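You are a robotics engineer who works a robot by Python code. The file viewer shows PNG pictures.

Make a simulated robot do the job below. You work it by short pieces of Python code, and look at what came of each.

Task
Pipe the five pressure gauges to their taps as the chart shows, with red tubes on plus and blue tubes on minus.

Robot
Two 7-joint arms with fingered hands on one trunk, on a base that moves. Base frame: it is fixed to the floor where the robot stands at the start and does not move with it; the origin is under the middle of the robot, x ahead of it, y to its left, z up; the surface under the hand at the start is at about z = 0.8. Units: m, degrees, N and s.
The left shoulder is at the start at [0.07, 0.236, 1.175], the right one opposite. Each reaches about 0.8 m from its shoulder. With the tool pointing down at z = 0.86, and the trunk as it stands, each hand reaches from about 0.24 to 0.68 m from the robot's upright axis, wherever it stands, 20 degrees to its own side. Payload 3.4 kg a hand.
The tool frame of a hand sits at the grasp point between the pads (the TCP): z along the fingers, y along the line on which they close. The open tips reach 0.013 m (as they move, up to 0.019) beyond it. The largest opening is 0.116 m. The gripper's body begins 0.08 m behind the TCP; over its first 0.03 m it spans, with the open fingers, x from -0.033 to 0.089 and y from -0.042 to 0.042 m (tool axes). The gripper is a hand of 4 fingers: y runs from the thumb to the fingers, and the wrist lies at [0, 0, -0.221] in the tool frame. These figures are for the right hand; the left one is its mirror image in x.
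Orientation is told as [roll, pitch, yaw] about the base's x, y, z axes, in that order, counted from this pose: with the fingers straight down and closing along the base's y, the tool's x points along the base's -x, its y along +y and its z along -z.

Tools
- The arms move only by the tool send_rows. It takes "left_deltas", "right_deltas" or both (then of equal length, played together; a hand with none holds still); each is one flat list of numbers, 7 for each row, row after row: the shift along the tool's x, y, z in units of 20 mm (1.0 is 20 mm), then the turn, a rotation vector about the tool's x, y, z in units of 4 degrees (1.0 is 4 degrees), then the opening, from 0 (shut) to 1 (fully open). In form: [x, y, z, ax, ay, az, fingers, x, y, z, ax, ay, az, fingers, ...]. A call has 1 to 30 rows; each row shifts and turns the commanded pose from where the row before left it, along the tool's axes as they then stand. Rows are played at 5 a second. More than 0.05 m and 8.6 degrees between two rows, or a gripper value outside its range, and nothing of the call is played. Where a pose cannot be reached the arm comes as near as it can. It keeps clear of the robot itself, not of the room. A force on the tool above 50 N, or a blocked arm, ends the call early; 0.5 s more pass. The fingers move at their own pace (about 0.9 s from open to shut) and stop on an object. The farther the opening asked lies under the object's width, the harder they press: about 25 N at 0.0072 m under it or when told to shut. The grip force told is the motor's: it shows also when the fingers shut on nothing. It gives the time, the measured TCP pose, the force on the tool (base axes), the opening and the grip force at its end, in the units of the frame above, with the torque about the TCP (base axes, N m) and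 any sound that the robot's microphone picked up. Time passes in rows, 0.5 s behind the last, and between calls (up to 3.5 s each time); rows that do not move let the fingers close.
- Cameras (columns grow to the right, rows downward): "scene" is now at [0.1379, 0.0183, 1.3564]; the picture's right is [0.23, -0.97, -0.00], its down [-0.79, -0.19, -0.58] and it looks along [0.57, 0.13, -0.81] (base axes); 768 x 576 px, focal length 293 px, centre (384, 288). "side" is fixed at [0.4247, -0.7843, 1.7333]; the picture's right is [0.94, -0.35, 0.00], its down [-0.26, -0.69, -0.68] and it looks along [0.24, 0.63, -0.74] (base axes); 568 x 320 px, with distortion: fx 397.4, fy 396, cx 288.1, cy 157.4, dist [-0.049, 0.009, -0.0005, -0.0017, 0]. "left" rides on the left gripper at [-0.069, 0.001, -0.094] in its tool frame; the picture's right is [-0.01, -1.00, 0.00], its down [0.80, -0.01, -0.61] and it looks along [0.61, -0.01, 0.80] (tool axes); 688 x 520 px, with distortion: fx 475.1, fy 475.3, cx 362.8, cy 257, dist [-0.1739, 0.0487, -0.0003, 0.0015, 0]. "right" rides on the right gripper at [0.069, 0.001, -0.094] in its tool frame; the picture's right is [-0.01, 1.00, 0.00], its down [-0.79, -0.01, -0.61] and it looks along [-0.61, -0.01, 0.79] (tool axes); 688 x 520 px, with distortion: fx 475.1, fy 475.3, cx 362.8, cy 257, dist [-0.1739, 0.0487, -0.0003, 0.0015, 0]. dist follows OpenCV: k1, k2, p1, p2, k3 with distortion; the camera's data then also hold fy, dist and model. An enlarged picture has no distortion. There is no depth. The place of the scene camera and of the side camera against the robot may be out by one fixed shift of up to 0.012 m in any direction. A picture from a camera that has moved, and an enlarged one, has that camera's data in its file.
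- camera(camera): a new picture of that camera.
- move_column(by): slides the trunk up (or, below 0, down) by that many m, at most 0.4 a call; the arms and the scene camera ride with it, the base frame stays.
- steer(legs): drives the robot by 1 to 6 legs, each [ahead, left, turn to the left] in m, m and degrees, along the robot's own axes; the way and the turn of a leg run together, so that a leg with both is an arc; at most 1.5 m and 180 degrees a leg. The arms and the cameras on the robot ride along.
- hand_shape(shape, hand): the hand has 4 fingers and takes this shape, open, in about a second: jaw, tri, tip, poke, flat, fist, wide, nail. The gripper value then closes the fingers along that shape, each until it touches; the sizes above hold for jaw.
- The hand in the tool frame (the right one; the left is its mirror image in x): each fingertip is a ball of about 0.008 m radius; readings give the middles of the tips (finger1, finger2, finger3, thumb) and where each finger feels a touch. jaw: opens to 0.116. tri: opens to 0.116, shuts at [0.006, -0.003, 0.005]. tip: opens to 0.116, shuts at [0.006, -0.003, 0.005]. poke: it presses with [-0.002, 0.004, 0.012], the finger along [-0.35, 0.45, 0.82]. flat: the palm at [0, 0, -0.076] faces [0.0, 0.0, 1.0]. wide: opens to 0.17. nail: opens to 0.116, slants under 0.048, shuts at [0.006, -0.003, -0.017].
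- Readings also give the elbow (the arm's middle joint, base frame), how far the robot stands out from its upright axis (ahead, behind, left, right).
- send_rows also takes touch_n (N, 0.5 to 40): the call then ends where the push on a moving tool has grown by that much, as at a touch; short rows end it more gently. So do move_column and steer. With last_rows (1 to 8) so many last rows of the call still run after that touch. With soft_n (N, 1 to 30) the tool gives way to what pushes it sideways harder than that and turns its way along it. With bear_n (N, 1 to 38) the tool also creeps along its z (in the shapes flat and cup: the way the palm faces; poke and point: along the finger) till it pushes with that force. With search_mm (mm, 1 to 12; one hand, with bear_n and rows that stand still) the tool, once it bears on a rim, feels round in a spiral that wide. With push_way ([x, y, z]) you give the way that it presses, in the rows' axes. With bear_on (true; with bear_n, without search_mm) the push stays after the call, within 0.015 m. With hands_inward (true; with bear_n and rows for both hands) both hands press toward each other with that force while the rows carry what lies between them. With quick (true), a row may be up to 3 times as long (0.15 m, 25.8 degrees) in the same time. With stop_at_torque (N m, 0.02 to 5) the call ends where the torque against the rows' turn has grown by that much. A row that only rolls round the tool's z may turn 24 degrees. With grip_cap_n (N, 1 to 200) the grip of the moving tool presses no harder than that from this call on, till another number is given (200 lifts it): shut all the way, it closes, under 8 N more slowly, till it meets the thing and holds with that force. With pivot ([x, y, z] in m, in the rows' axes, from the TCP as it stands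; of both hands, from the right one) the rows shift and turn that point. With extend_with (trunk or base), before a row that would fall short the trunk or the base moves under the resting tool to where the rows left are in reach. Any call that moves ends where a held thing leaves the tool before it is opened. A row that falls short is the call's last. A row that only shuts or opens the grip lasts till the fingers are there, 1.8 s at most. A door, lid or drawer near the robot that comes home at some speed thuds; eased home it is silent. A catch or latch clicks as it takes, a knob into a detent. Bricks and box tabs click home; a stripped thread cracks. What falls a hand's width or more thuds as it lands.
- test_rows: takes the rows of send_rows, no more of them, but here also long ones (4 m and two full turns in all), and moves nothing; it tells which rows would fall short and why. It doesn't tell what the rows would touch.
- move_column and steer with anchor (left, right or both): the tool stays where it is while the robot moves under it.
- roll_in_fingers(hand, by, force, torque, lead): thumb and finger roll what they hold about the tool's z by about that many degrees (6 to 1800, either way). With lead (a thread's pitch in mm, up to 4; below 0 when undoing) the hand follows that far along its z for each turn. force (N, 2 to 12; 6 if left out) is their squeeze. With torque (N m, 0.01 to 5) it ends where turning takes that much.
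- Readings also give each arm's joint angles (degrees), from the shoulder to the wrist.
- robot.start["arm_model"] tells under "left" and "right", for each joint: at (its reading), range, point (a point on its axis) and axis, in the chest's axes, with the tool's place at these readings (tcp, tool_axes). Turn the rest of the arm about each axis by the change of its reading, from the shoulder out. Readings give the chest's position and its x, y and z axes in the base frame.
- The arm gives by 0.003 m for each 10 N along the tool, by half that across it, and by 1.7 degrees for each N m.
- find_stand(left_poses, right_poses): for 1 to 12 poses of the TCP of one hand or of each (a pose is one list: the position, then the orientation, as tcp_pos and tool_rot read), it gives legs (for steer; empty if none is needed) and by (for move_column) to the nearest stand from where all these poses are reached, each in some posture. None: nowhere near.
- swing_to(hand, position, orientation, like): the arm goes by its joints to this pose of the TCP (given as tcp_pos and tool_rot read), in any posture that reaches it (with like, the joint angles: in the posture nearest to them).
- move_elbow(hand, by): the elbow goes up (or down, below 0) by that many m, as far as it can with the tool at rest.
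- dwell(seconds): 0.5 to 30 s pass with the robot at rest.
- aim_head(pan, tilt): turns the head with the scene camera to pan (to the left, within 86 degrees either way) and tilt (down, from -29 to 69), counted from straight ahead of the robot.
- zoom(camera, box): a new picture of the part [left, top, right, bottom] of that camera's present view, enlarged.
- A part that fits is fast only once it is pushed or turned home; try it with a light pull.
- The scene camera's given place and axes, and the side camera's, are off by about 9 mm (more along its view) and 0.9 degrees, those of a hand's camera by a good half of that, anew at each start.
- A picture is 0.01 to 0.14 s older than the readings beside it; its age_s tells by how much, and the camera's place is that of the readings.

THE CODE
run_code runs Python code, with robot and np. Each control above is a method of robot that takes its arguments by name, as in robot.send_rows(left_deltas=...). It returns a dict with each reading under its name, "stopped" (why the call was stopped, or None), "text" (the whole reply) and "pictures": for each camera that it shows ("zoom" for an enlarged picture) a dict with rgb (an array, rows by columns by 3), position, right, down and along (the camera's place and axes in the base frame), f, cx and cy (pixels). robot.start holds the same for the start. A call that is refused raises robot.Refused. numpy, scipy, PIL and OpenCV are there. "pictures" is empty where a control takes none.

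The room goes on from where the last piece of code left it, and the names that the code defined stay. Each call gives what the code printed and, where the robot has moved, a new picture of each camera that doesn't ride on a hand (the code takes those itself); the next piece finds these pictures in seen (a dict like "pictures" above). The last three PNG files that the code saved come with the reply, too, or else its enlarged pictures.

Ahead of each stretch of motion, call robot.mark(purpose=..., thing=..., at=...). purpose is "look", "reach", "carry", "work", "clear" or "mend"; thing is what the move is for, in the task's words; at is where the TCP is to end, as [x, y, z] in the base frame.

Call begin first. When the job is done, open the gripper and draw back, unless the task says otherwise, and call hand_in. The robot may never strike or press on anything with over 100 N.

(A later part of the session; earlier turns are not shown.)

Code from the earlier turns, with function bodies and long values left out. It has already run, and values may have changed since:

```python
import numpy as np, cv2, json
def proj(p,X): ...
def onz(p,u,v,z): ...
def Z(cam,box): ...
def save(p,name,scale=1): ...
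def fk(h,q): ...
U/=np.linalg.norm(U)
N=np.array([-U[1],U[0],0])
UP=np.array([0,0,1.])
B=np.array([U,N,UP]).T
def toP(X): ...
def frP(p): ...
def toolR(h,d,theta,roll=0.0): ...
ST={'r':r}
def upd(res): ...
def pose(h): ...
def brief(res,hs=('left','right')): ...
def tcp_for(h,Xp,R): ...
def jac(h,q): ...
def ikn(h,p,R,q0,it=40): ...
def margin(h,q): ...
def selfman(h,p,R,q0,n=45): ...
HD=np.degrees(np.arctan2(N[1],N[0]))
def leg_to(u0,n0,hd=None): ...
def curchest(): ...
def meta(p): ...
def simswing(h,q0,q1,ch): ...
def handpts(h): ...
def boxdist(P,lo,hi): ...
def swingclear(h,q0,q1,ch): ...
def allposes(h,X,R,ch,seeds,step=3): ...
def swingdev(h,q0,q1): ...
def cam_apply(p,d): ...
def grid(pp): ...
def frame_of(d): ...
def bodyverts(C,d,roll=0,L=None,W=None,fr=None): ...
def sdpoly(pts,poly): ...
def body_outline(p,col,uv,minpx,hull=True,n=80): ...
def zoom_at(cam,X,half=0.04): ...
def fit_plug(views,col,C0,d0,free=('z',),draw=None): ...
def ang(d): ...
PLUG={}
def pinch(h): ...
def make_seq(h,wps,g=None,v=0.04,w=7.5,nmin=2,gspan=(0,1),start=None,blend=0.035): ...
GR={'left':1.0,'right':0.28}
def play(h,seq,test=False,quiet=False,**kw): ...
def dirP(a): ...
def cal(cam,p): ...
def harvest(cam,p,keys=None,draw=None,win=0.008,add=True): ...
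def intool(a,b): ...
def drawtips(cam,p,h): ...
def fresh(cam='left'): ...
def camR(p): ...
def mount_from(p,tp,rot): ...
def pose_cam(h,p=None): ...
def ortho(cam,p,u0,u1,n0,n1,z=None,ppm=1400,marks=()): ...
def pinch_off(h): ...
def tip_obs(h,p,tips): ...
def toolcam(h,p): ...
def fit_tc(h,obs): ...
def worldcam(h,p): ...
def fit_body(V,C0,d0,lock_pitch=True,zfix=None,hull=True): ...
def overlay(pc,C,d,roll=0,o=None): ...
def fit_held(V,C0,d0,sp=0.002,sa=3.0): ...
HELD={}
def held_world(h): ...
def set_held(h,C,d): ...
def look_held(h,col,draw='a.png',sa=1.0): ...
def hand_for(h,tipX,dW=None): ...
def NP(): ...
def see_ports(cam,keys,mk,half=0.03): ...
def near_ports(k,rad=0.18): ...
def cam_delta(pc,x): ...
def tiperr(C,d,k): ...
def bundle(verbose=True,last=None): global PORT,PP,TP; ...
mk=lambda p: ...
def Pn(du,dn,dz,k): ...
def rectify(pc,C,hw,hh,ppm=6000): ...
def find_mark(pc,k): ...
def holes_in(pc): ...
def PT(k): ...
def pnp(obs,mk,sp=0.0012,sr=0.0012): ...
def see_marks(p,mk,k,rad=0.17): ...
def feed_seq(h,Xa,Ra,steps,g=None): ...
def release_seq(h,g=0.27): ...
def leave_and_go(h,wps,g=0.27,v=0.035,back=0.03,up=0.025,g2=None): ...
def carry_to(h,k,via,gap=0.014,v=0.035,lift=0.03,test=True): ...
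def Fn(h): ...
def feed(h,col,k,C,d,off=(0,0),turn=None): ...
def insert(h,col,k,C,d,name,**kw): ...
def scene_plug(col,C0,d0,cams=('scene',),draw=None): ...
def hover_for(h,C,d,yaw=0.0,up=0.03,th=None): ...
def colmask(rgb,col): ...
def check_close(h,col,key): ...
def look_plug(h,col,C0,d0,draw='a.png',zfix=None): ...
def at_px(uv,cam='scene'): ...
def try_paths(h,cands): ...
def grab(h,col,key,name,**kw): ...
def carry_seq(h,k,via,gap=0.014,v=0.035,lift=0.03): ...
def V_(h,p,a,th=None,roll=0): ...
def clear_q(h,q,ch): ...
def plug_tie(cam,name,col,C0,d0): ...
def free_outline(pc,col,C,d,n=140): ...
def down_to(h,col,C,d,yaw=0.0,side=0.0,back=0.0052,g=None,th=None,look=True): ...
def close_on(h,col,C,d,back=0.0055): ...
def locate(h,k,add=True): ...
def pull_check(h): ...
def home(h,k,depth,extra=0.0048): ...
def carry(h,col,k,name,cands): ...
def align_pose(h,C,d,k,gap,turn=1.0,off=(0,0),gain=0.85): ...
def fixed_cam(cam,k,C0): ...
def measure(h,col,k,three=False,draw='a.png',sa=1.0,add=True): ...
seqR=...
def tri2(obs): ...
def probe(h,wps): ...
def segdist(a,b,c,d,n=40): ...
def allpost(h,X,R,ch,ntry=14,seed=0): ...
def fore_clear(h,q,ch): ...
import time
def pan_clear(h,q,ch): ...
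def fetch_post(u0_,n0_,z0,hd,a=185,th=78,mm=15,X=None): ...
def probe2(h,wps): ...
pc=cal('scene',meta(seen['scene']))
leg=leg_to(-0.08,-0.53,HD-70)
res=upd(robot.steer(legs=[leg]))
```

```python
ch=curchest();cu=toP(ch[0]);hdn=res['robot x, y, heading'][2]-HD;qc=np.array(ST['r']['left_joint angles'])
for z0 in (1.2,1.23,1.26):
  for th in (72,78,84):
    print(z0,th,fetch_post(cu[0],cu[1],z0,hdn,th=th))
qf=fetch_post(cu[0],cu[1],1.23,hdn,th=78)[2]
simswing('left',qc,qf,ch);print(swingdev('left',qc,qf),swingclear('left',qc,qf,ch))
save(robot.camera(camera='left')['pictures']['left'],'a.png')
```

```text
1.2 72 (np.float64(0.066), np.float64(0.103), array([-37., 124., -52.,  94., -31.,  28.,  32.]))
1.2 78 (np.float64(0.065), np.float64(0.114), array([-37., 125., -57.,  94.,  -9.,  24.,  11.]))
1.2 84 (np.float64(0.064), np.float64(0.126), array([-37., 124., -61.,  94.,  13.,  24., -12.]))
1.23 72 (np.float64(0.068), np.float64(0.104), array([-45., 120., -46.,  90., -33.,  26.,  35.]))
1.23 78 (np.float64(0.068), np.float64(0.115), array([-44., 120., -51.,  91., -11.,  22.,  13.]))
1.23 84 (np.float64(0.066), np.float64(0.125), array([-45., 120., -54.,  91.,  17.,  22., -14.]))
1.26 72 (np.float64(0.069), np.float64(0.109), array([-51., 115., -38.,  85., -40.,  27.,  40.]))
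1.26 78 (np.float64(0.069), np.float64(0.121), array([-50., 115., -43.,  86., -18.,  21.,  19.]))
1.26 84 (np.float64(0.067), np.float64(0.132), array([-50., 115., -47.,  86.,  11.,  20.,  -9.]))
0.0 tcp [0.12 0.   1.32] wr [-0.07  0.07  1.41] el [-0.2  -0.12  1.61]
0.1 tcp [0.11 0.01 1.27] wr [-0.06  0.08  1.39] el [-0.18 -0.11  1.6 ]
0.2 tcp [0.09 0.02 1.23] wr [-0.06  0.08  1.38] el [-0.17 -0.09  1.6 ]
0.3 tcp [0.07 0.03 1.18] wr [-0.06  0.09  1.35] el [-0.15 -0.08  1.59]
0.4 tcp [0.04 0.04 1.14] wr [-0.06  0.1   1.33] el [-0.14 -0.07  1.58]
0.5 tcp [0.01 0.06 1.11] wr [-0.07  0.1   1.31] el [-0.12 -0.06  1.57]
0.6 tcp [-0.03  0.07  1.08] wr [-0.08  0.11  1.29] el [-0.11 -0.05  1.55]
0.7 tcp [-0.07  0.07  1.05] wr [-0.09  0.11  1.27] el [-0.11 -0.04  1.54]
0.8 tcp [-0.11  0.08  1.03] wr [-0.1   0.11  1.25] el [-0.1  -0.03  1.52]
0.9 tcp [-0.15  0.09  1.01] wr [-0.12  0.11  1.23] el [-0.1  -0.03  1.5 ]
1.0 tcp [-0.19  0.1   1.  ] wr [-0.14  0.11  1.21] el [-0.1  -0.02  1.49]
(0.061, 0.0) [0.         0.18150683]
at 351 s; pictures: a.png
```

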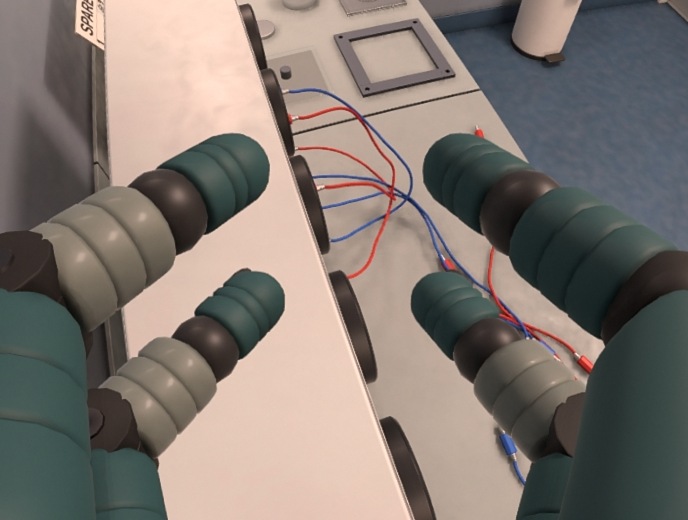

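```python
Rv=toolR('left',dirP(185),80)
def clear_fine(h,q,ch):
    p,R,pts,_=fk(h,q);P=toP(ch[0]+(p+handpts(h)@R.T)@ch[1].T);arm=toP(ch[0]+np.linspace(pts[3],pts[5],12)@ch[1].T)
    pb=([0,-0.02,0.8],[0.6,0.116,1.166]);dp=min(boxdist(P,*pb).min(),boxdist(arm,*pb).min()-0.05)
    cb=([-0.49,-0.05,0.8],[-0.06,0.035,1.066]);dc=boxdist(P,*cb).min()
    return dp,dc,0.265-P[:,1].max()
for z in (1.12,1.16,1.2,1.24):
  for u in (-0.166,-0.2):
    X=tcp_for('left',frP([u,0.11,z]),Rv)
    qs=[q for q in selfman('left',ch[1].T@(X-ch[0]),ch[1].T@Rv,qf,25) if margin('left',q)>10]
    if not qs: print(z,u,None);continue
    q=min(qs,key=lambda q:np.linalg.norm((q-qf)[:4]))
    cl=np.array([clear_fine('left',qc+(q-qc)*s,ch) for s in np.linspace(0,1,31)]).min(0)
    print(z,u,q.round(0),cl.round(3),swingdev('left',qc,q))
```

```text
1.12 -0.166 [-15. 137. -71. 102. -16.  33.  12.] [0.    0.048 0.083] (0.052, 0.0)
1.12 -0.2 [-19. 137. -76. 101.  -1.  32.  -4.] [0.    0.048 0.082] (0.06, 0.001)
1.16 -0.166 [ 14. 137. -75. 104. -49.  48.  33.] [0.022 0.088 0.084] (0.047, 0.0)
1.16 -0.2 [ 27. 137. -83. 102. -57.  53.  33.] [0.032 0.088 0.083] (0.042, 0.0)
1.2 -0.166 [ 40. 137. -76. 104. -67.  68.  41.] [0.045 0.124 0.084] (0.046, 0.001)
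1.2 -0.2 [ 69. 137. -84. 102. -85.  85.  41.] [0.064 0.128 0.084] (0.043, 0.0)
1.24 -0.166 [ 57. 136. -73. 103. -76.  85.  43.] [0.064 0.151 0.084] (0.05, 0.004)
1.24 -0.2 [ 75. 137. -78. 101. -87.  96.  40.] [0.077 0.161 0.084] (0.049, 0.001)
at 351 s; pictures: none, as the robot has not moved
```

```python
qm=np.array([-15,137,-71,102,-16,33,12.])
def wp_from_q(h,q,ch):
    p,R,_,_=fk(h,q);R=ch[1]@R;return ch[0]+ch[1]@p+R@pinch_off(h),R
wps=[]
for s in (0.25,0.5,0.75):
    X,R=wp_from_q('left',qc+(qm-qc)*s,ch);wps.append((X+np.sin(np.pi*s)*(-0.06*U+0.03*UP),R))
wps+=[(frP([-0.163,0.112,1.12]),Rv),(frP([-0.163,0.112,1.02]),Rv)]
seqL=make_seq('left',wps,g=0.27,v=0.04,w=7.3);print(len(seqL))
def simrows(h,seq,ch,q0):
    q=np.array(q0,float);out=[]
    for p,R,g in seq:
        q,ok=ikn(h,ch[1].T@(p-ch[0]),ch[1].T@R,q);out.append(q.copy())
    return out
Q=simrows('left',seqL,ch,qc)
for q,s in list(zip(Q,seqL))[::2]+[(Q[-1],seqL[-1])]: print(toP(s[0]).round(3),q.round(0),np.round(clear_fine('left',q,ch),3))
print(play('left',seqL,test=True))
```

```text
27
[0.116 0.005 1.313] [ 16. 141. -63. 115.  36.  58. 141.] [0.121 0.253 0.132]
[0.08  0.013 1.292] [ 16. 142. -66. 113.  28.  59. 131.] [0.086 0.211 0.115]
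[0.043 0.022 1.269] [ 17. 143. -70. 112.  21.  58. 120.] [0.054 0.165 0.108]
[0.008 0.03  1.248] [ 18. 143. -73. 111.  13.  57. 109.] [0.054 0.132 0.105]
[-0.025  0.039  1.23 ] [ 18. 142. -75. 109.   5.  57.  99.] [0.077 0.114 0.104]
[-0.058  0.048  1.212] [ 19. 142. -77. 108.  -2.  54.  88.] [0.061 0.105 0.112]
[-0.086  0.057  1.195] [ 19. 141. -78. 106.  -9.  53.  78.] [0.045 0.098 0.104]
[-0.11   0.066  1.18 ] [ 18. 139. -79. 105. -17.  51.  69.] [0.042 0.092 0.09 ]
[-0.133  0.076  1.166] [ 17. 138. -79. 105. -24.  48.  61.] [0.061 0.098 0.084]
[-0.15   0.086  1.154] [ 16. 136. -79. 103. -31.  47.  53.] [0.085 0.086 0.079]
[-0.163  0.096  1.143] [ 14. 134. -77. 102. -39.  46.  45.] [0.108 0.07  0.078]
[-0.175  0.106  1.133] [ 12. 132. -76. 102. -46.  44.  38.] [0.125 0.055 0.084]
[-0.181  0.11   1.088] [  8. 125. -76.  99. -52.  38.  38.] [0.107 0.011 0.082]
[-0.181  0.11   1.028] [  4. 115. -75.  94. -56.  34.  41.] [0.098 0.003 0.082]
[-0.181  0.11   1.028] [  4. 115. -75.  94. -56.  34.  41.] [0.098 0.003 0.082]
every row is in reach
left fingertips at the last pose, as now bent (base frame): [[0.688, 0.276, 1.027], [0.705, 0.243, 1.019], [0.748, 0.264, 1.019], [0.731, 0.298, 1.027]]
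at 351 s; pictures: scene, side
```

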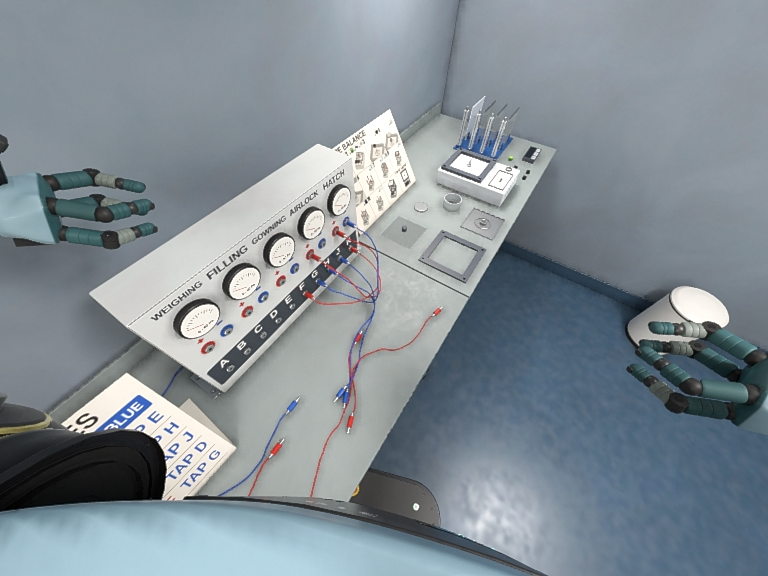

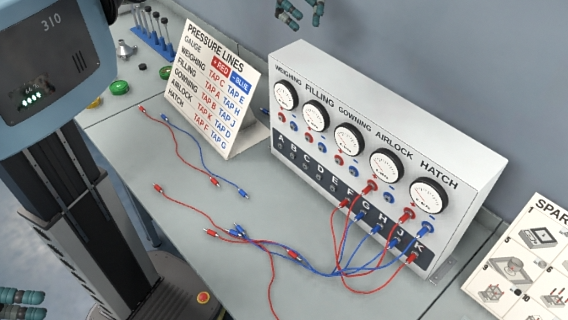

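```python
wps[-2:]=[(frP([-0.163,0.128,1.12]),Rv),(frP([-0.163,0.128,1.02]),Rv)]
seqL=make_seq('left',wps,g=0.27,v=0.04,w=7.3)
robot.mark(purpose='reach',thing='fifth blue tube behind the chart',at=seqL[-1][0].tolist())
res=play('left',seqL)
ch=curchest();q=np.array(res['left_joint angles']);X,R=pinch('left');dz=toP(X)[2]-0.8075
ch2=(ch[0]-UP*dz,ch[1]);print('chest',toP(ch[0]),'forearm clearance if lowered',fore_clear('left',q,ch2),pan_clear('left',q,ch2))
qs=[x for x in selfman('left',*fk('left',q)[:2],q,25)]
for x in sorted(qs,key=lambda x:x[0])[::3]: print(x.round(0),round(fore_clear('left',x,ch2),3),round(pan_clear('left',x,ch2),3),toP(ch[0]+ch[1]@fk('left',x)[2][3]).round(3))
save(robot.camera(camera='left')['pictures']['left'],'a.png')
```

```text
t 356.5 stopped: None
left P [-0.1811  0.1276  1.0266] rot [0.0, -10.0, 116.5] F [0.1 0.1 0.1] w 0.0325 gf 0.0 q [7.8, 112.3, -76.3, 88.8, -56.3, 37.2, 39.2] elb [-0.19 -0.04  1.49]
  > left joints allow a turn about the tool's z of: [220.0, -200.0]
   err mm [-0.3  1.1 -1.6] deg [-0.   -0.    0.07] pinch [-0.1633  0.1292  1.0184] rows 27
chest [-0.07720297 -0.53099375  1.4138    ] forearm clearance if lowered 0.07278833797885614 0.14623552179881802
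[-76. 140. -55.  89.  63.  41. -37.] 0.067 0.033 [ 0.012 -0.035  1.445]
[-66. 134. -54.  89.  49.  34. -30.] 0.073 0.06 [-0.016 -0.028  1.469]
[-57. 130. -54.  89.  33.  30. -21.] 0.077 0.082 [-0.043 -0.025  1.485]
[-49. 126. -54.  89.  18.  27. -10.] 0.078 0.1 [-0.068 -0.024  1.494]
[-41. 123. -55.  89.   2.  26.   1.] 0.079 0.115 [-0.091 -0.024  1.5  ]
[-33. 120. -58.  89. -13.  27.  12.] 0.079 0.128 [-0.114 -0.025  1.503]
[-23. 117. -61.  89. -28.  29.  22.] 0.078 0.142 [-0.138 -0.028  1.503]
[-11. 115. -66.  89. -41.  32.  31.] 0.076 0.146 [-0.163 -0.032  1.5  ]
[  3. 113. -74.  89. -53.  36.  37.] 0.074 0.146 [-0.187 -0.037  1.494]
[ 18. 112. -82.  89. -63.  40.  42.] 0.07 0.146 [-0.209 -0.044  1.485]
[ 34. 111. -92.  89. -71.  45.  45.] 0.066 0.146 [-0.23  -0.051  1.473]
[  50.  112. -101.   89.  -78.   50.   47.] 0.061 0.146 [-0.249 -0.059  1.457]
[  66.  114. -110.   89.  -85.   56.   48.] 0.053 0.146 [-0.267 -0.069  1.438]
[  83.  117. -118.   89.  -93.   63.   48.] 0.043 0.146 [-0.283 -0.081  1.412]
[  98.  121. -123.   89. -102.   71.   47.] 0.029 0.146 [-0.295 -0.096  1.379]
[ 113.  127. -126.   89. -111.   80.   44.] 0.011 0.146 [-0.299 -0.113  1.339]
[ 127.  134. -126.   89. -122.   89.   40.] 0.009 0.146 [-0.292 -0.129  1.296]
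at 357 s; pictures: scene, side, a.png
```

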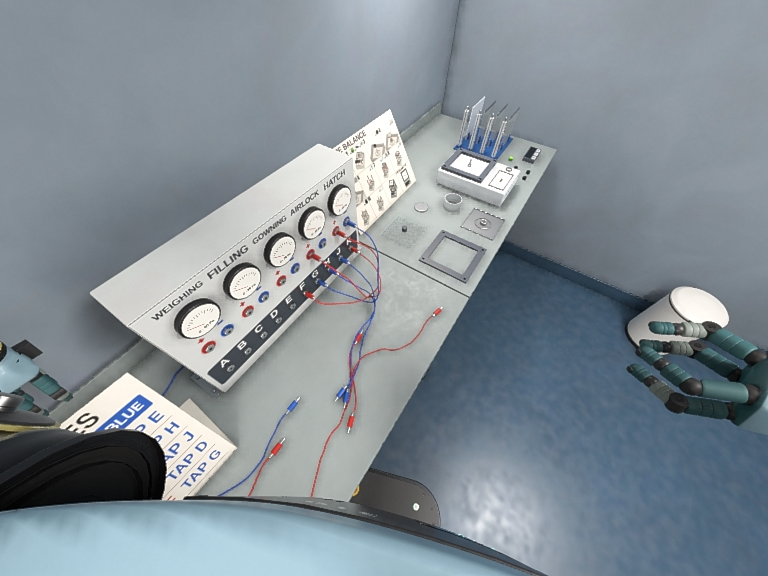

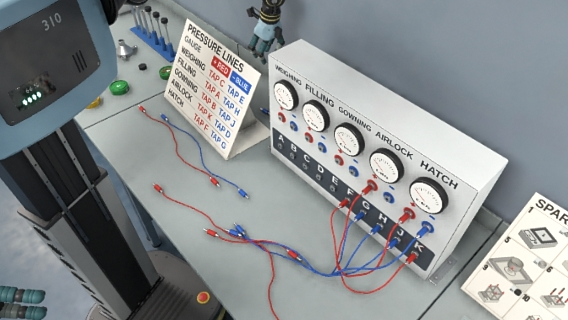

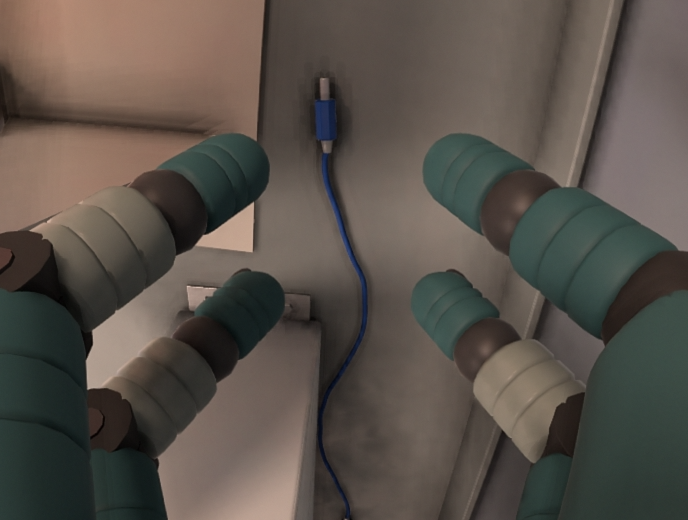

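```python
pl=worldcam('left',robot.camera(camera='left')['pictures']['left'])
C5,d5=look_plug('left','b',frP([-0.166,0.11,0.8064]),dirP(185),draw=None)
PLUG['b5']=(C5,d5)
zl=worldcam('left',Z('left',[0,0,400,300]));im=np.clip(255*(zl['rgb']/255.)**0.7,0,255).astype(np.uint8);save(im,'a.png')
print('plate corner',toP(onz(pl,252,251,0.803)).round(3),'plate edge',toP(onz(pl,265,5,0.803)).round(3),'prop foot',toP(onz(pl,215,133,0.803)).round(3),toP(onz(pl,10,118,0.803)).round(3))
zs2=cal('side',zoom_at('side',frP([-0.165,0.06,0.84]),0.08));save(cv2.resize(zs2['rgb'],None,fx=2,fy=2),'b.png')
save(zoom_at('side',frP([-0.165,0.08,1.06]),0.10),'c.png')
```

```text
plug [-0.1662  0.1075  0.8045] ang -174.0 roll 0.2 res [0.02]
plate corner [-0.064  0.058  0.803] plate edge [-0.235  0.065  0.803] prop foot [-0.151  0.032  0.803] [-0.155 -0.124  0.803]
at 357 s; pictures: a.png, b.png, c.png
```

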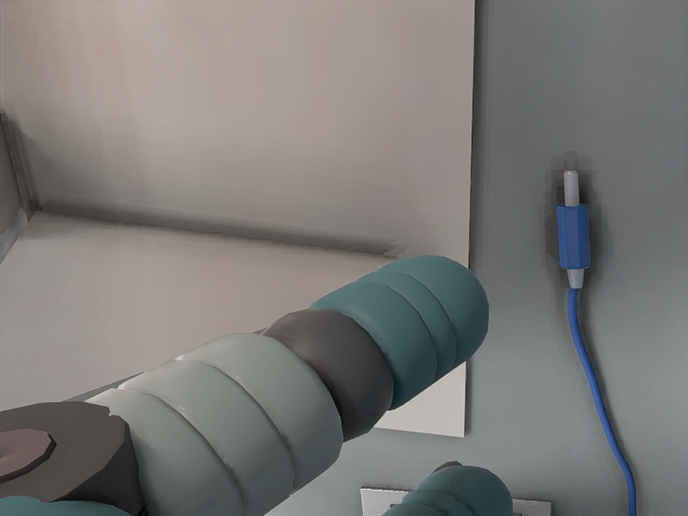

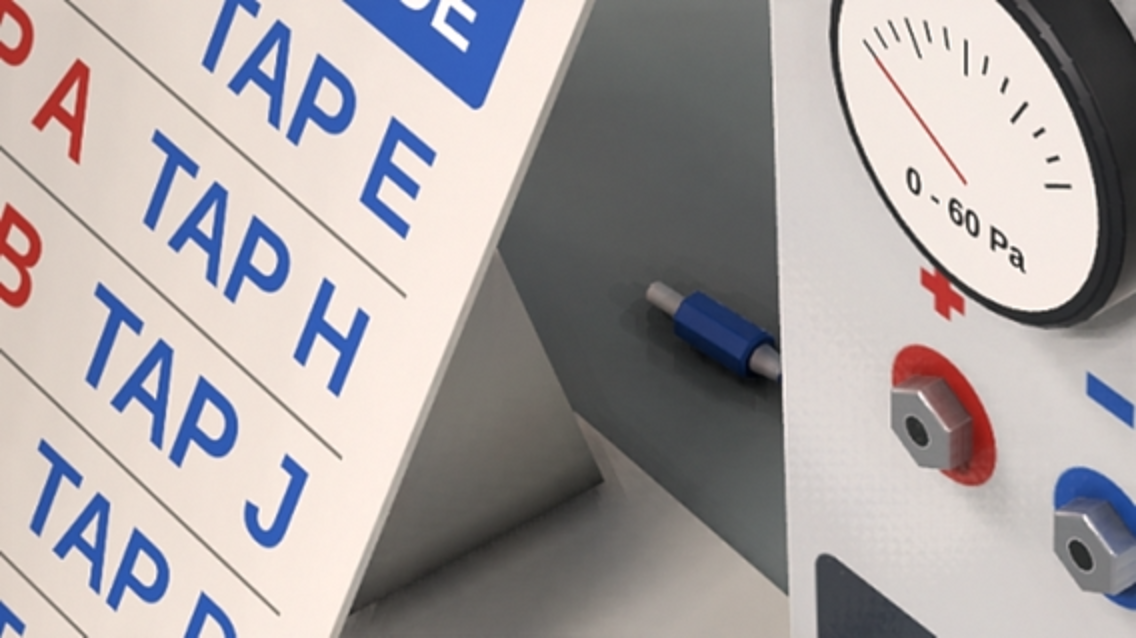

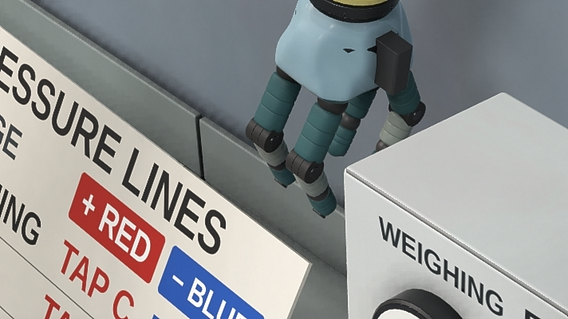

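```python
robot.mark(purpose='reach',thing='fifth blue tube behind the chart',at=(pose('left')[0]-UP*0.175).tolist())
res=upd(robot.move_column(by=-0.175));brief(res,('left',))
ch=curchest();q=np.array(res['left_joint angles']);print(toP(ch[0]),toP(pinch('left')[0]),'forearm',fore_clear('left',q,ch))
C5,d5=look_plug('left','b',C5,d5,draw='a.png')
save(zoom_at('side',frP([-0.165,0.06,1.06]),0.10),'c.png')
```

```text
t 359.3 stopped: None
left P [-0.182   0.1283  0.8518] rot [0.0, -10.0, 116.6] F [ 0.2 -0.7 -1.2] w 0.0325 gf 0.0 q [7.7, 111.8, -76.2, 88.5, -56.6, 37.0, 39.5] elb [-0.19 -0.04  1.32]
[-0.07827644 -0.53153932  1.2427    ] [-0.1642213   0.12995921  0.84357665] forearm 0.09372087906470322
plug [-0.1673  0.1079  0.8056] ang -173.8 roll 4.0 res [0.03]
at 359 s; pictures: scene, side, a.png, c.png
```

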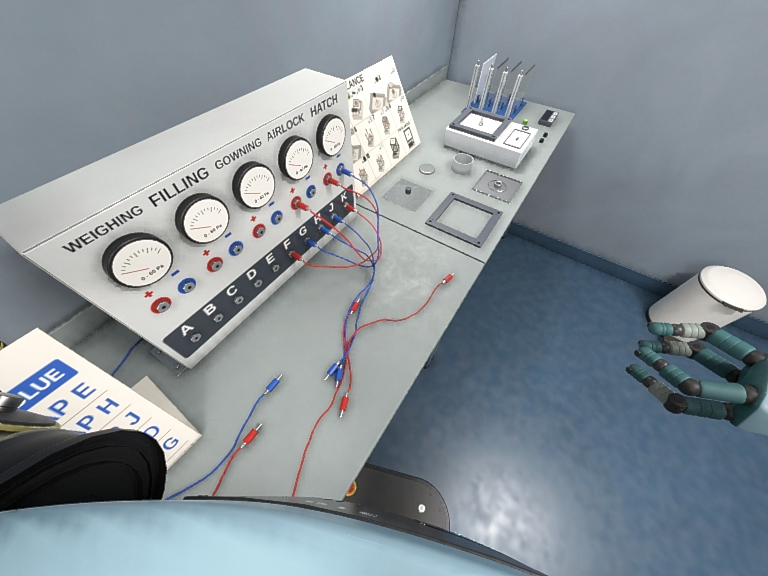

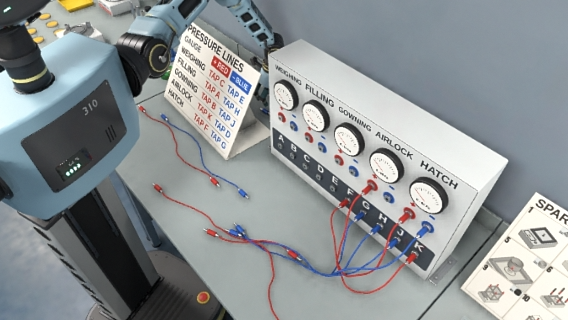

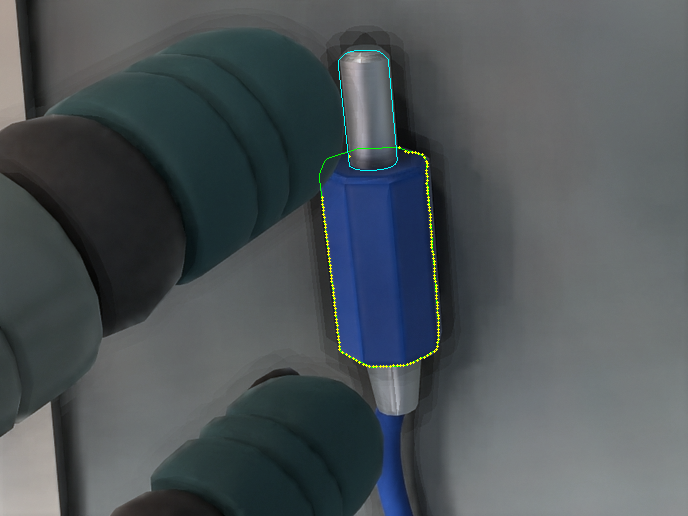

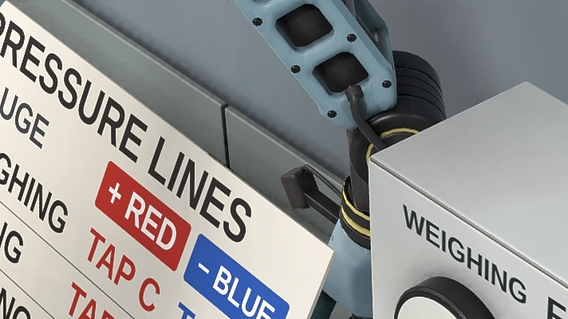

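```python
PLUG['b5']=(C5,d5)
for roll in (0,1.5,-1.5):
    Rg=toolR('left',d5,80,roll);Xt=C5-d5*0.0052;Xt[2]=0.807
    s=make_seq('left',[(Xt,Rg)],v=0.012);Q=simrows('left',s,ch,q);print(roll,Q[-1].round(0),round(fore_clear('left',Q[-1],ch),3),toP(ch[0]+ch[1]@fk('left',Q[-1])[2][5]).round(3))
pfk=ch[0]+ch[1]@fk('left',q)[0];print('model error',((pfk-pose('left')[0])@B).round(4))
zf=cal('side',zoom_at('side',frP([-0.165,0.06,1.12]),0.10));im=zf['rgb'].copy();pts=ch[0]+fk('left',q)[2]@ch[1].T
for t in np.linspace(0,0.6,5):
    X=pts[5]+(pts[3]-pts[5])*t;c=proj(zf,X);s_=zf['f']/((X-zf['position'])@zf['along']);cv2.circle(im,(int(c[0]),int(c[1])),int(0.04*s_),(0,255,0),1)
save(cv2.resize(im,None,fx=2,fy=2),'a.png')
```

```text
0 [  4. 107. -75.  90. -62.  32.  47.] 0.063 [-0.142  0.111  1.033]
1.5 [  5. 107. -76.  88. -59.  34.  44.] 0.067 [-0.142  0.117  1.033]
-1.5 [  3. 108. -75.  91. -64.  30.  50.] 0.059 [-0.141  0.105  1.033]
model error [-0.0011  0.0003  0.0005]
at 359 s; pictures: a.png
```

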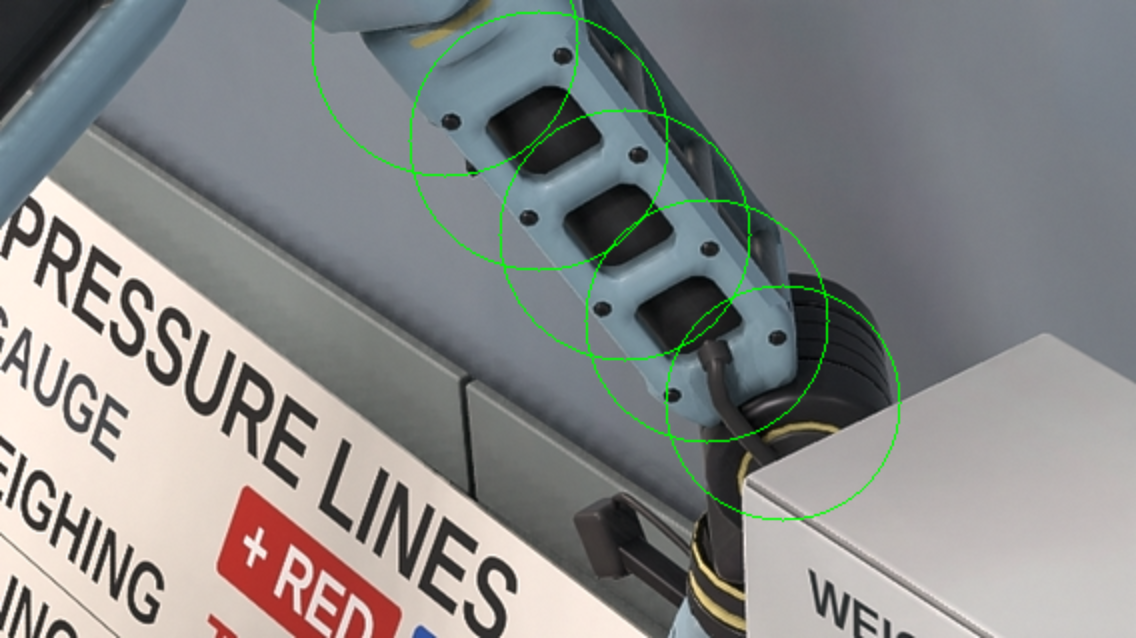

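```python
ok=grab('left','b','b5','fifth blue tube behind the chart',th=80);print(ok)
ch=curchest();q=np.array(ST['r']['left_joint angles']);print('forearm',fore_clear('left',q,ch))
```

```text
plug [-0.1672  0.1079  0.8054] ang -173.8 roll 3.8 res [0.04]
t 362.1 stopped: stopped in row 9 (left hand): the force on the tool changed by as much as was asked; the commanded pose now lies on the row's line, as far along as the tool got
left P [-0.1794  0.1063  0.8181] rot [0.0, -10.0, 117.5] F [ 0.2 -0.7  0.2] w 0.0326 gf 0.1 q [4.1, 108.2, -75.7, 90.1, -60.6, 32.0, 45.8] elb [-0.19 -0.03  1.3 ]
  > left joints allow a turn about the tool's z of: [220.0, -200.0]
  > stopped in row 9 (left hand): the force on the tool changed by as much as was asked; the commanded pose now lies on the row's line, as far along as the tool got
   err mm [ 0.4 -0.2  8. ] deg [-0.   -0.   -0.17] pinch [-0.1616  0.1082  0.8099] rows 13
plug [-0.1668  0.1079  0.8068] ang -174.0 roll 1.1 res [0.03]
 plug centre from pinch: along 5.1 side -0.2 up -3.1
t 364.6 stopped: None
left P [-0.1783  0.1061  0.8167] rot [0.0, -10.0, 117.5] F [ 0.2 -0.5  3.8] w 0.0023 gf 25.0 q [4.1, 108.2, -75.7, 90.2, -60.6, 31.9, 45.8] elb [-0.19 -0.03  1.3 ]
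  > left_touch: [-, [0.0192, 0.0064, 0.0059], [0.0192, -0.0044, 0.0038], -]
  > left joints allow a turn about the tool's z of: [220.0, -200.0]
   err mm [ 1.1 -0.2 -1.4] deg [0. 0. 0.] pinch [-0.1605  0.1079  0.8085] rows 2
[[-0.0186, 0.0047, 0.0037], [0.0197, 0.012, 0.003], [0.019, -0.0096, 0.003], [-0.0194, -0.0038, 0.0026]]
held tool [0.0148 0.0016 0.0088] [-0.985  0.002  0.174] world [-0.1651  0.1058  0.8054] ang -173.8 pitch -0.0 roll 22.0 [0.05]
True
forearm 0.06291469608976297
at 365 s; pictures: scene, side, a.png, b.png, c.png
```

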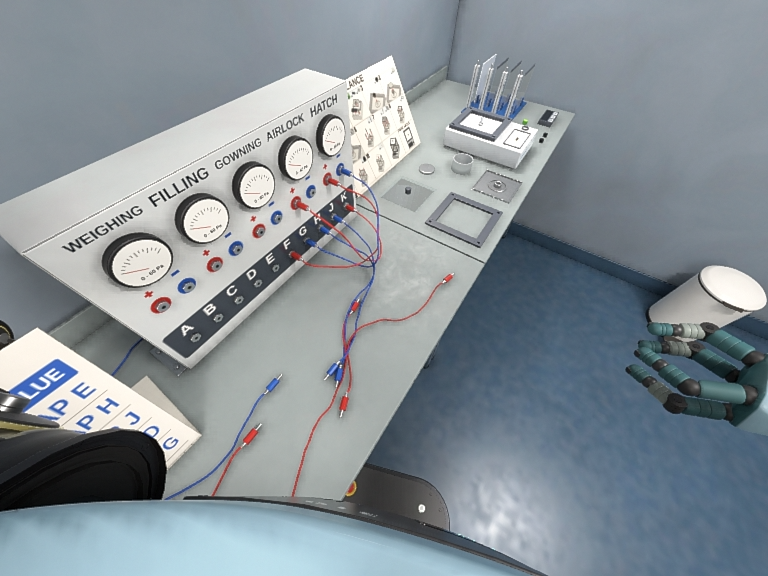

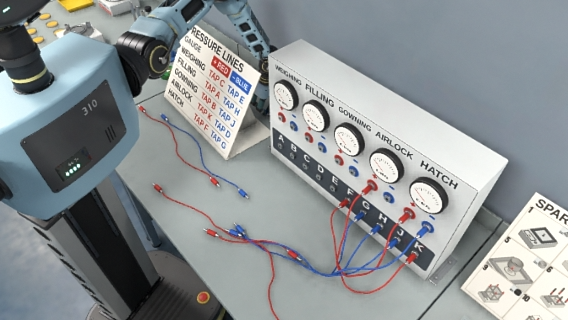

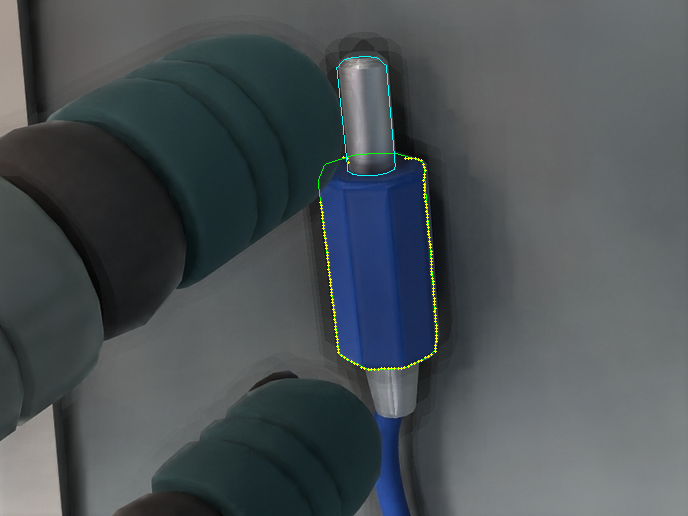

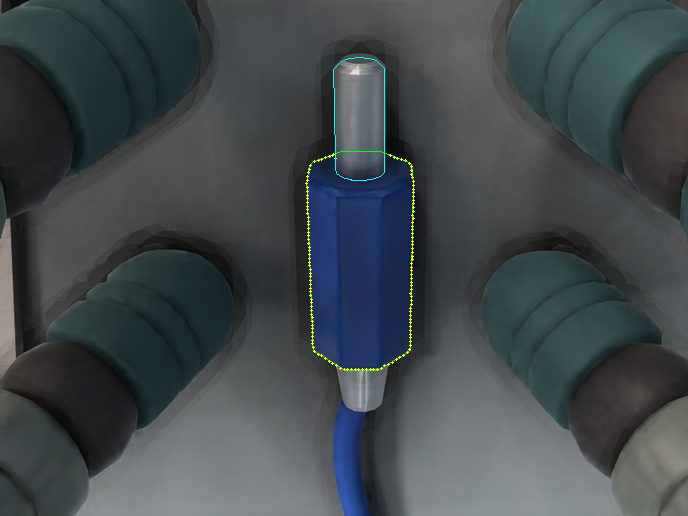

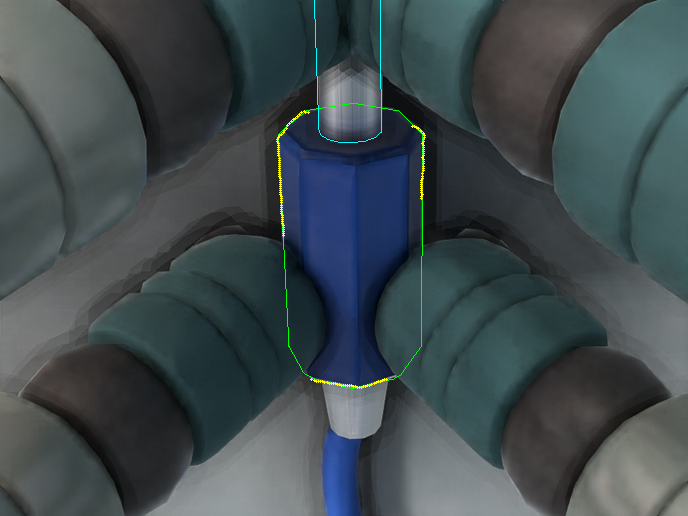

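```python
X,R=pinch('left')
s=make_seq('left',[(X+UP*0.008,R),(X+UP*0.037+N*0.02,R)],v=0.012)
robot.mark(purpose='carry',thing='fifth blue tube, out from behind the chart',at=s[-1][0].tolist())
res=play('left',s);print(res['left_fingertips'])
look_held('left','b',draw='a.png')
```

```text
t 366.1 stopped: None
left P [-0.1808  0.1252  0.8538] rot [0.1, -10.1, 117.5] F [-0.2 -0.1 -0.2] w 0.0017 gf 24.8 q [6.8, 112.7, -75.7, 89.6, -56.2, 36.8, 40.6] elb [-0.19 -0.04  1.32]
  > left joints allow a turn about the tool's z of: [220.0, -200.0]
   err mm [-2.5 -0.9  0.1] deg [-0.11  0.09  0.02] pinch [-0.163   0.1271  0.8455] rows 5
[[-0.0186, 0.0047, 0.0037], [0.0196, 0.005, 0.0018], [0.0191, -0.0039, 0.0005], [-0.0185, -0.0051, 0.0029]]
held tool [0.0138 0.0023 0.0095] [-0.958 -0.23   0.169] world [-0.1687  0.1241  0.8421] ang 172.8 pitch 0.1 roll -0.7 [1.44]
at 366 s; pictures: scene, side, a.png
```

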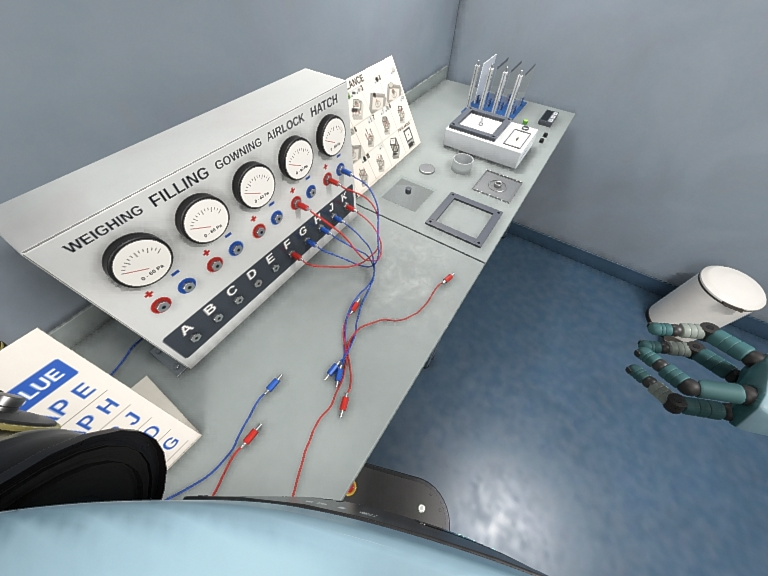

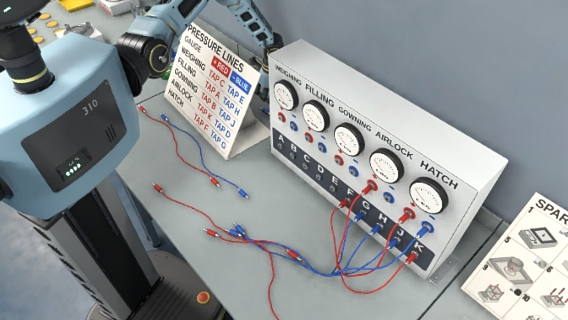

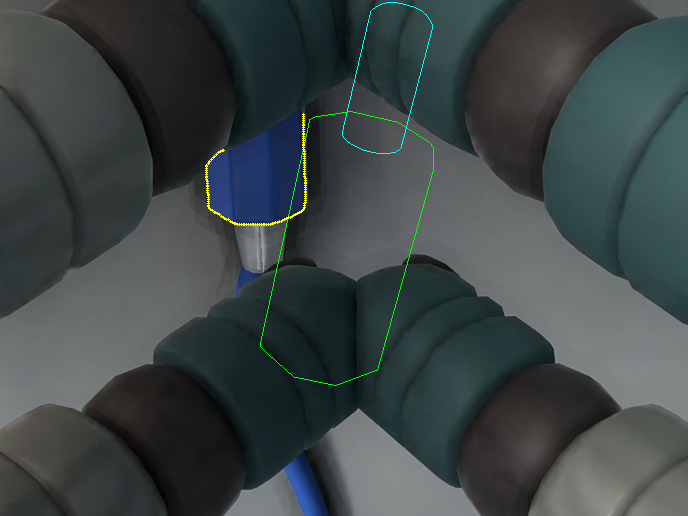

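```python
C5,d5=frP([-0.1655,0.106,0.8064]),dirP(186)
Rg=toolR('left',d5,80)
s=make_seq('left',[(C5-d5*0.003+UP*0.019,Rg)],g=0.25,v=0.007,nmin=4)
robot.mark(purpose='mend',thing='fifth blue tube behind the chart',at=tcp_for('left',C5-d5*0.003,Rg).tolist())
res=play('left',s);print(res['left_fingertips'])
C5,d5=down_to('left','b',C5,d5,back=0.002,th=80);PLUG['b5']=(C5,d5);print(ST['r']['left_fingertips'])
```

```text
t 367.7 stopped: None
left P [-0.1803  0.1065  0.8341] rot [0.0, -10.0, 117.5] F [-0.3  0.2 -0.4] w 0.0289 gf 0.0 q [4.3, 111.4, -75.6, 92.5, -59.2, 32.5, 45.0] elb [-0.19 -0.04  1.32]
  > left joints allow a turn about the tool's z of: [220.0, -200.0]
   err mm [0.  2.1 0.5] deg [-0.   -0.    0.07] pinch [-0.1625  0.1084  0.8259] rows 6
[[-0.0197, 0.0223, 0.005], [0.019, 0.0227, 0.0046], [0.0189, -0.0222, 0.0047], [-0.0186, -0.0232, 0.0054]]
plug [-0.1677  0.1103  0.806 ] ang -174.1 roll 0.9 res [0.03]
t 369.6 stopped: stopped in row 7 (left hand): the force on the tool changed by as much as was asked; the commanded pose now lies on the row's line, as far along as the tool got
left P [-0.1819  0.1081  0.8173] rot [0.0, -10.0, 117.5] F [-0.5 -0.1  1. ] w 0.0296 gf 0.0 q [3.7, 108.0, -75.7, 89.4, -59.5, 31.9, 44.6] elb [-0.19 -0.03  1.3 ]
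  > left_touch: [-, [0.0223, 0.0238, 0.0145], [0.0225, -0.0234, 0.0132], -]
  > left joints allow a turn about the tool's z of: [220.0, -200.0]
  > stopped in row 7 (left hand): the force on the tool changed by as much as was asked; the commanded pose now lies on the row's line, as far along as the tool got
   err mm [ 1.6 -0.6  6.9] deg [-0.   -0.    0.22] pinch [-0.1641  0.11    0.8091] rows 10
plug [-0.1665  0.1101  0.8063] ang -174.3 roll 0.9 res [0.03]
 plug centre from pinch: along 2.3 side -0.4 up -2.8
[[-0.0197, 0.0223, 0.005], [0.019, 0.0218, 0.0044], [0.0185, -0.022, 0.004], [-0.0186, -0.0232, 0.0054]]
at 370 s; pictures: scene, side, a.png, b.png
```

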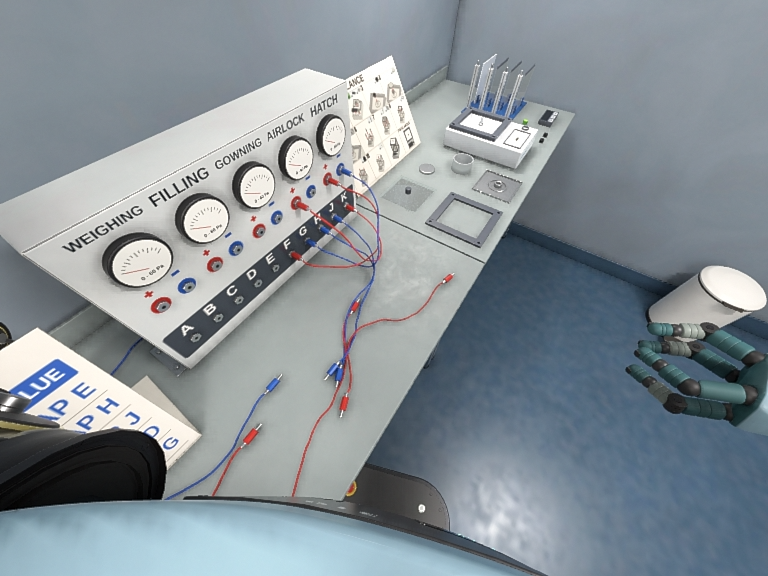

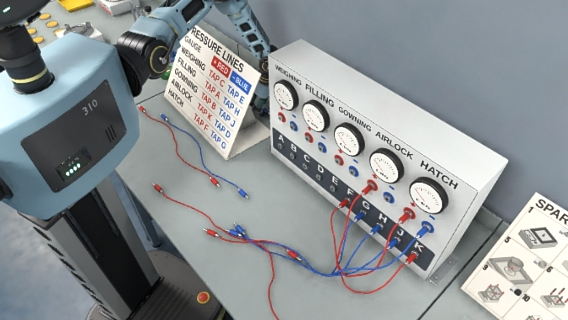

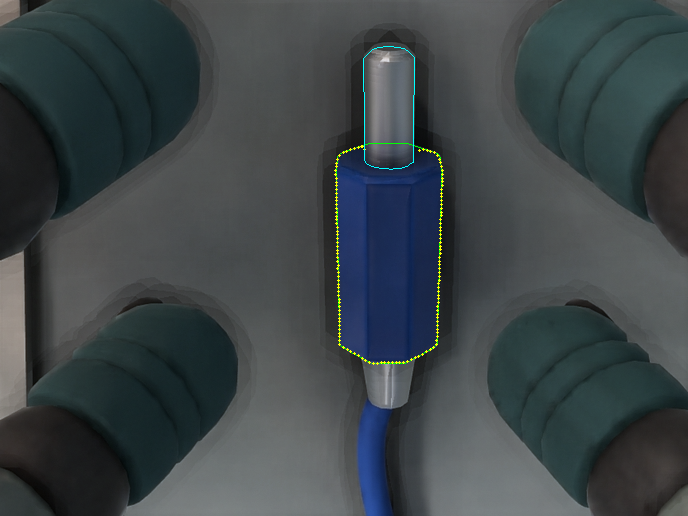

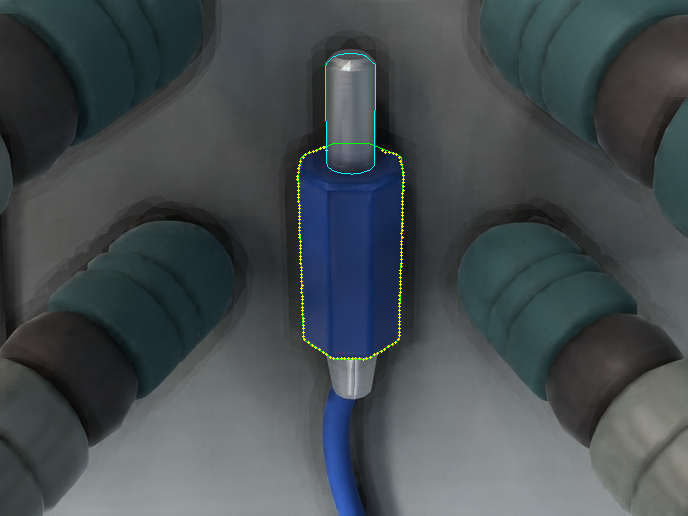

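```python
robot.mark(purpose='mend',thing='fifth blue tube behind the chart',at=pose('left')[0].tolist())
z6=[0,0,0,0,0,0]
res=upd(robot.send_rows(left_deltas=z6+[0.25]+z6+[0.25]+z6+[0.0]+z6+[0.0]+z6+[0.0],bear_n=5,grip_cap_n=7));GR['left']=0.0;brief(res,('left',));print(res['left_fingertips'],toP(pinch('left')[0]))
X,R=pinch('left');HELD['left']=(R.T@(C5-pose('left')[0]),d5@R);look_held('left','b',draw='a.png')
```

```text
t 372.0 stopped: None
left P [-0.1818  0.1078  0.8175] rot [0.1, -9.9, 117.5] F [-0.  -0.9  4.7] w 0.0024 gf 7.4 q [3.8, 108.0, -75.9, 89.4, -59.3, 31.8, 44.3] elb [-0.19 -0.03  1.3 ]
  > left_touch: [-, [0.0202, 0.0094, 0.0071], [0.0191, -0.0069, 0.0067], -]
  > left joints allow a turn about the tool's z of: [220.0, -200.0]
[[-0.0191, 0.0059, 0.0038], [0.0192, 0.013, 0.0044], [0.0183, -0.0113, 0.0046], [-0.019, -0.0061, 0.0043]] [-0.1640428   0.10963817  0.80930781]
held tool [0.0173 0.001  0.0083] [-0.985  0.01   0.172] world [-0.1662  0.1084  0.8063] ang -173.4 pitch 0.0 roll -1.5 [0.03]
at 372 s; pictures: scene, side, a.png
```

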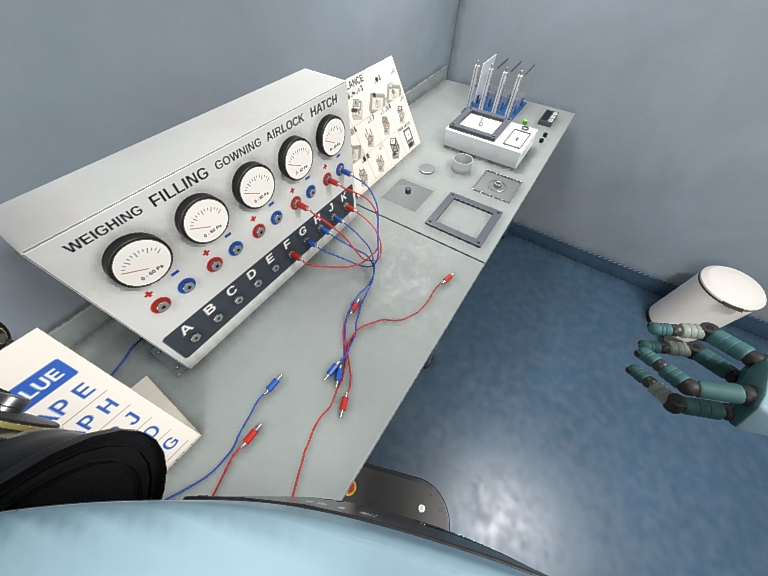

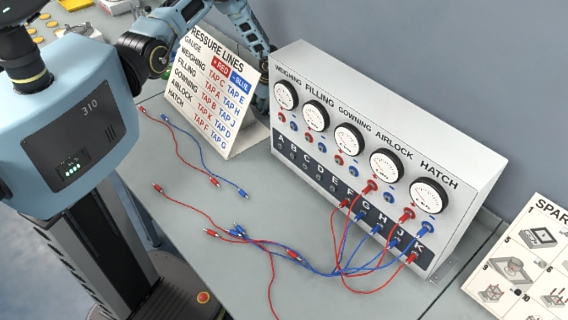

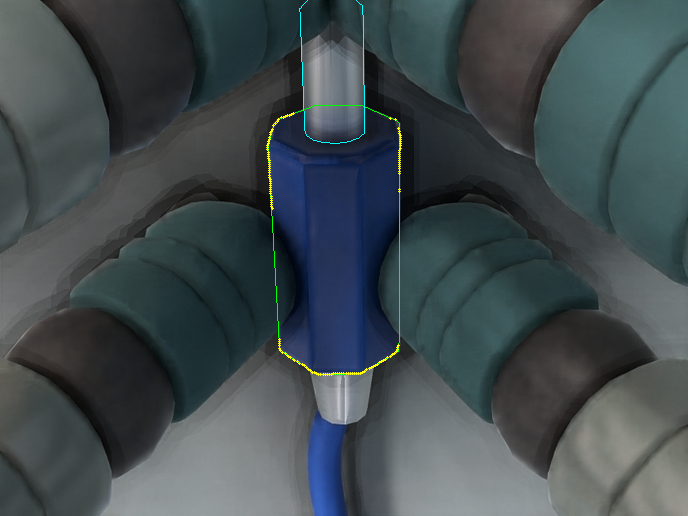

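```python
X,R=pinch('left')
s=make_seq('left',[(X+UP*0.010,R),(X+UP*0.037+N*0.02,R)],v=0.009)
robot.mark(purpose='carry',thing='fifth blue tube, out from behind the chart',at=s[-1][0].tolist())
res=play('left',s);print(res['left_fingertips'])
look_held('left','b',draw='a.png');time.sleep(2.0);look_held('left','b',draw='b.png')
```

```text
t 373.6 stopped: None
left P [-0.1806  0.1296  0.8521] rot [-0.1, -9.7, 117.1] F [-1.1 -0.1 -0.4] w 0.0023 gf 7.2 q [6.6, 112.1, -75.9, 88.5, -55.1, 36.5, 38.9] elb [-0.19 -0.04  1.32]
  > left_touch: [-, [0.0193, 0.0074, 0.0059], [0.0196, -0.0055, 0.0056], -]
  > left joints allow a turn about the tool's z of: [220.0, -200.0]
   err mm [ 1.2  1.9 -2.4] deg [ 0.22 -0.18 -0.43] pinch [-0.1628  0.1314  0.844 ] rows 6
[[-0.0191, 0.0059, 0.0038], [0.0193, 0.0121, 0.0053], [0.0195, -0.012, 0.0047], [-0.019, -0.0061, 0.0043]]
held tool [0.0174 0.0007 0.0088] [-0.986  0.006  0.169] world [-0.165   0.1305  0.8405] ang -174.0 pitch -0.0 roll -1.4 [0.03]
held tool [0.0174 0.0007 0.0088] [-0.986  0.006  0.167] world [-0.165   0.1305  0.8405] ang -174.0 pitch 0.1 roll -1.4 [0.03]
at 374 s; pictures: scene, side, a.png, b.png
```

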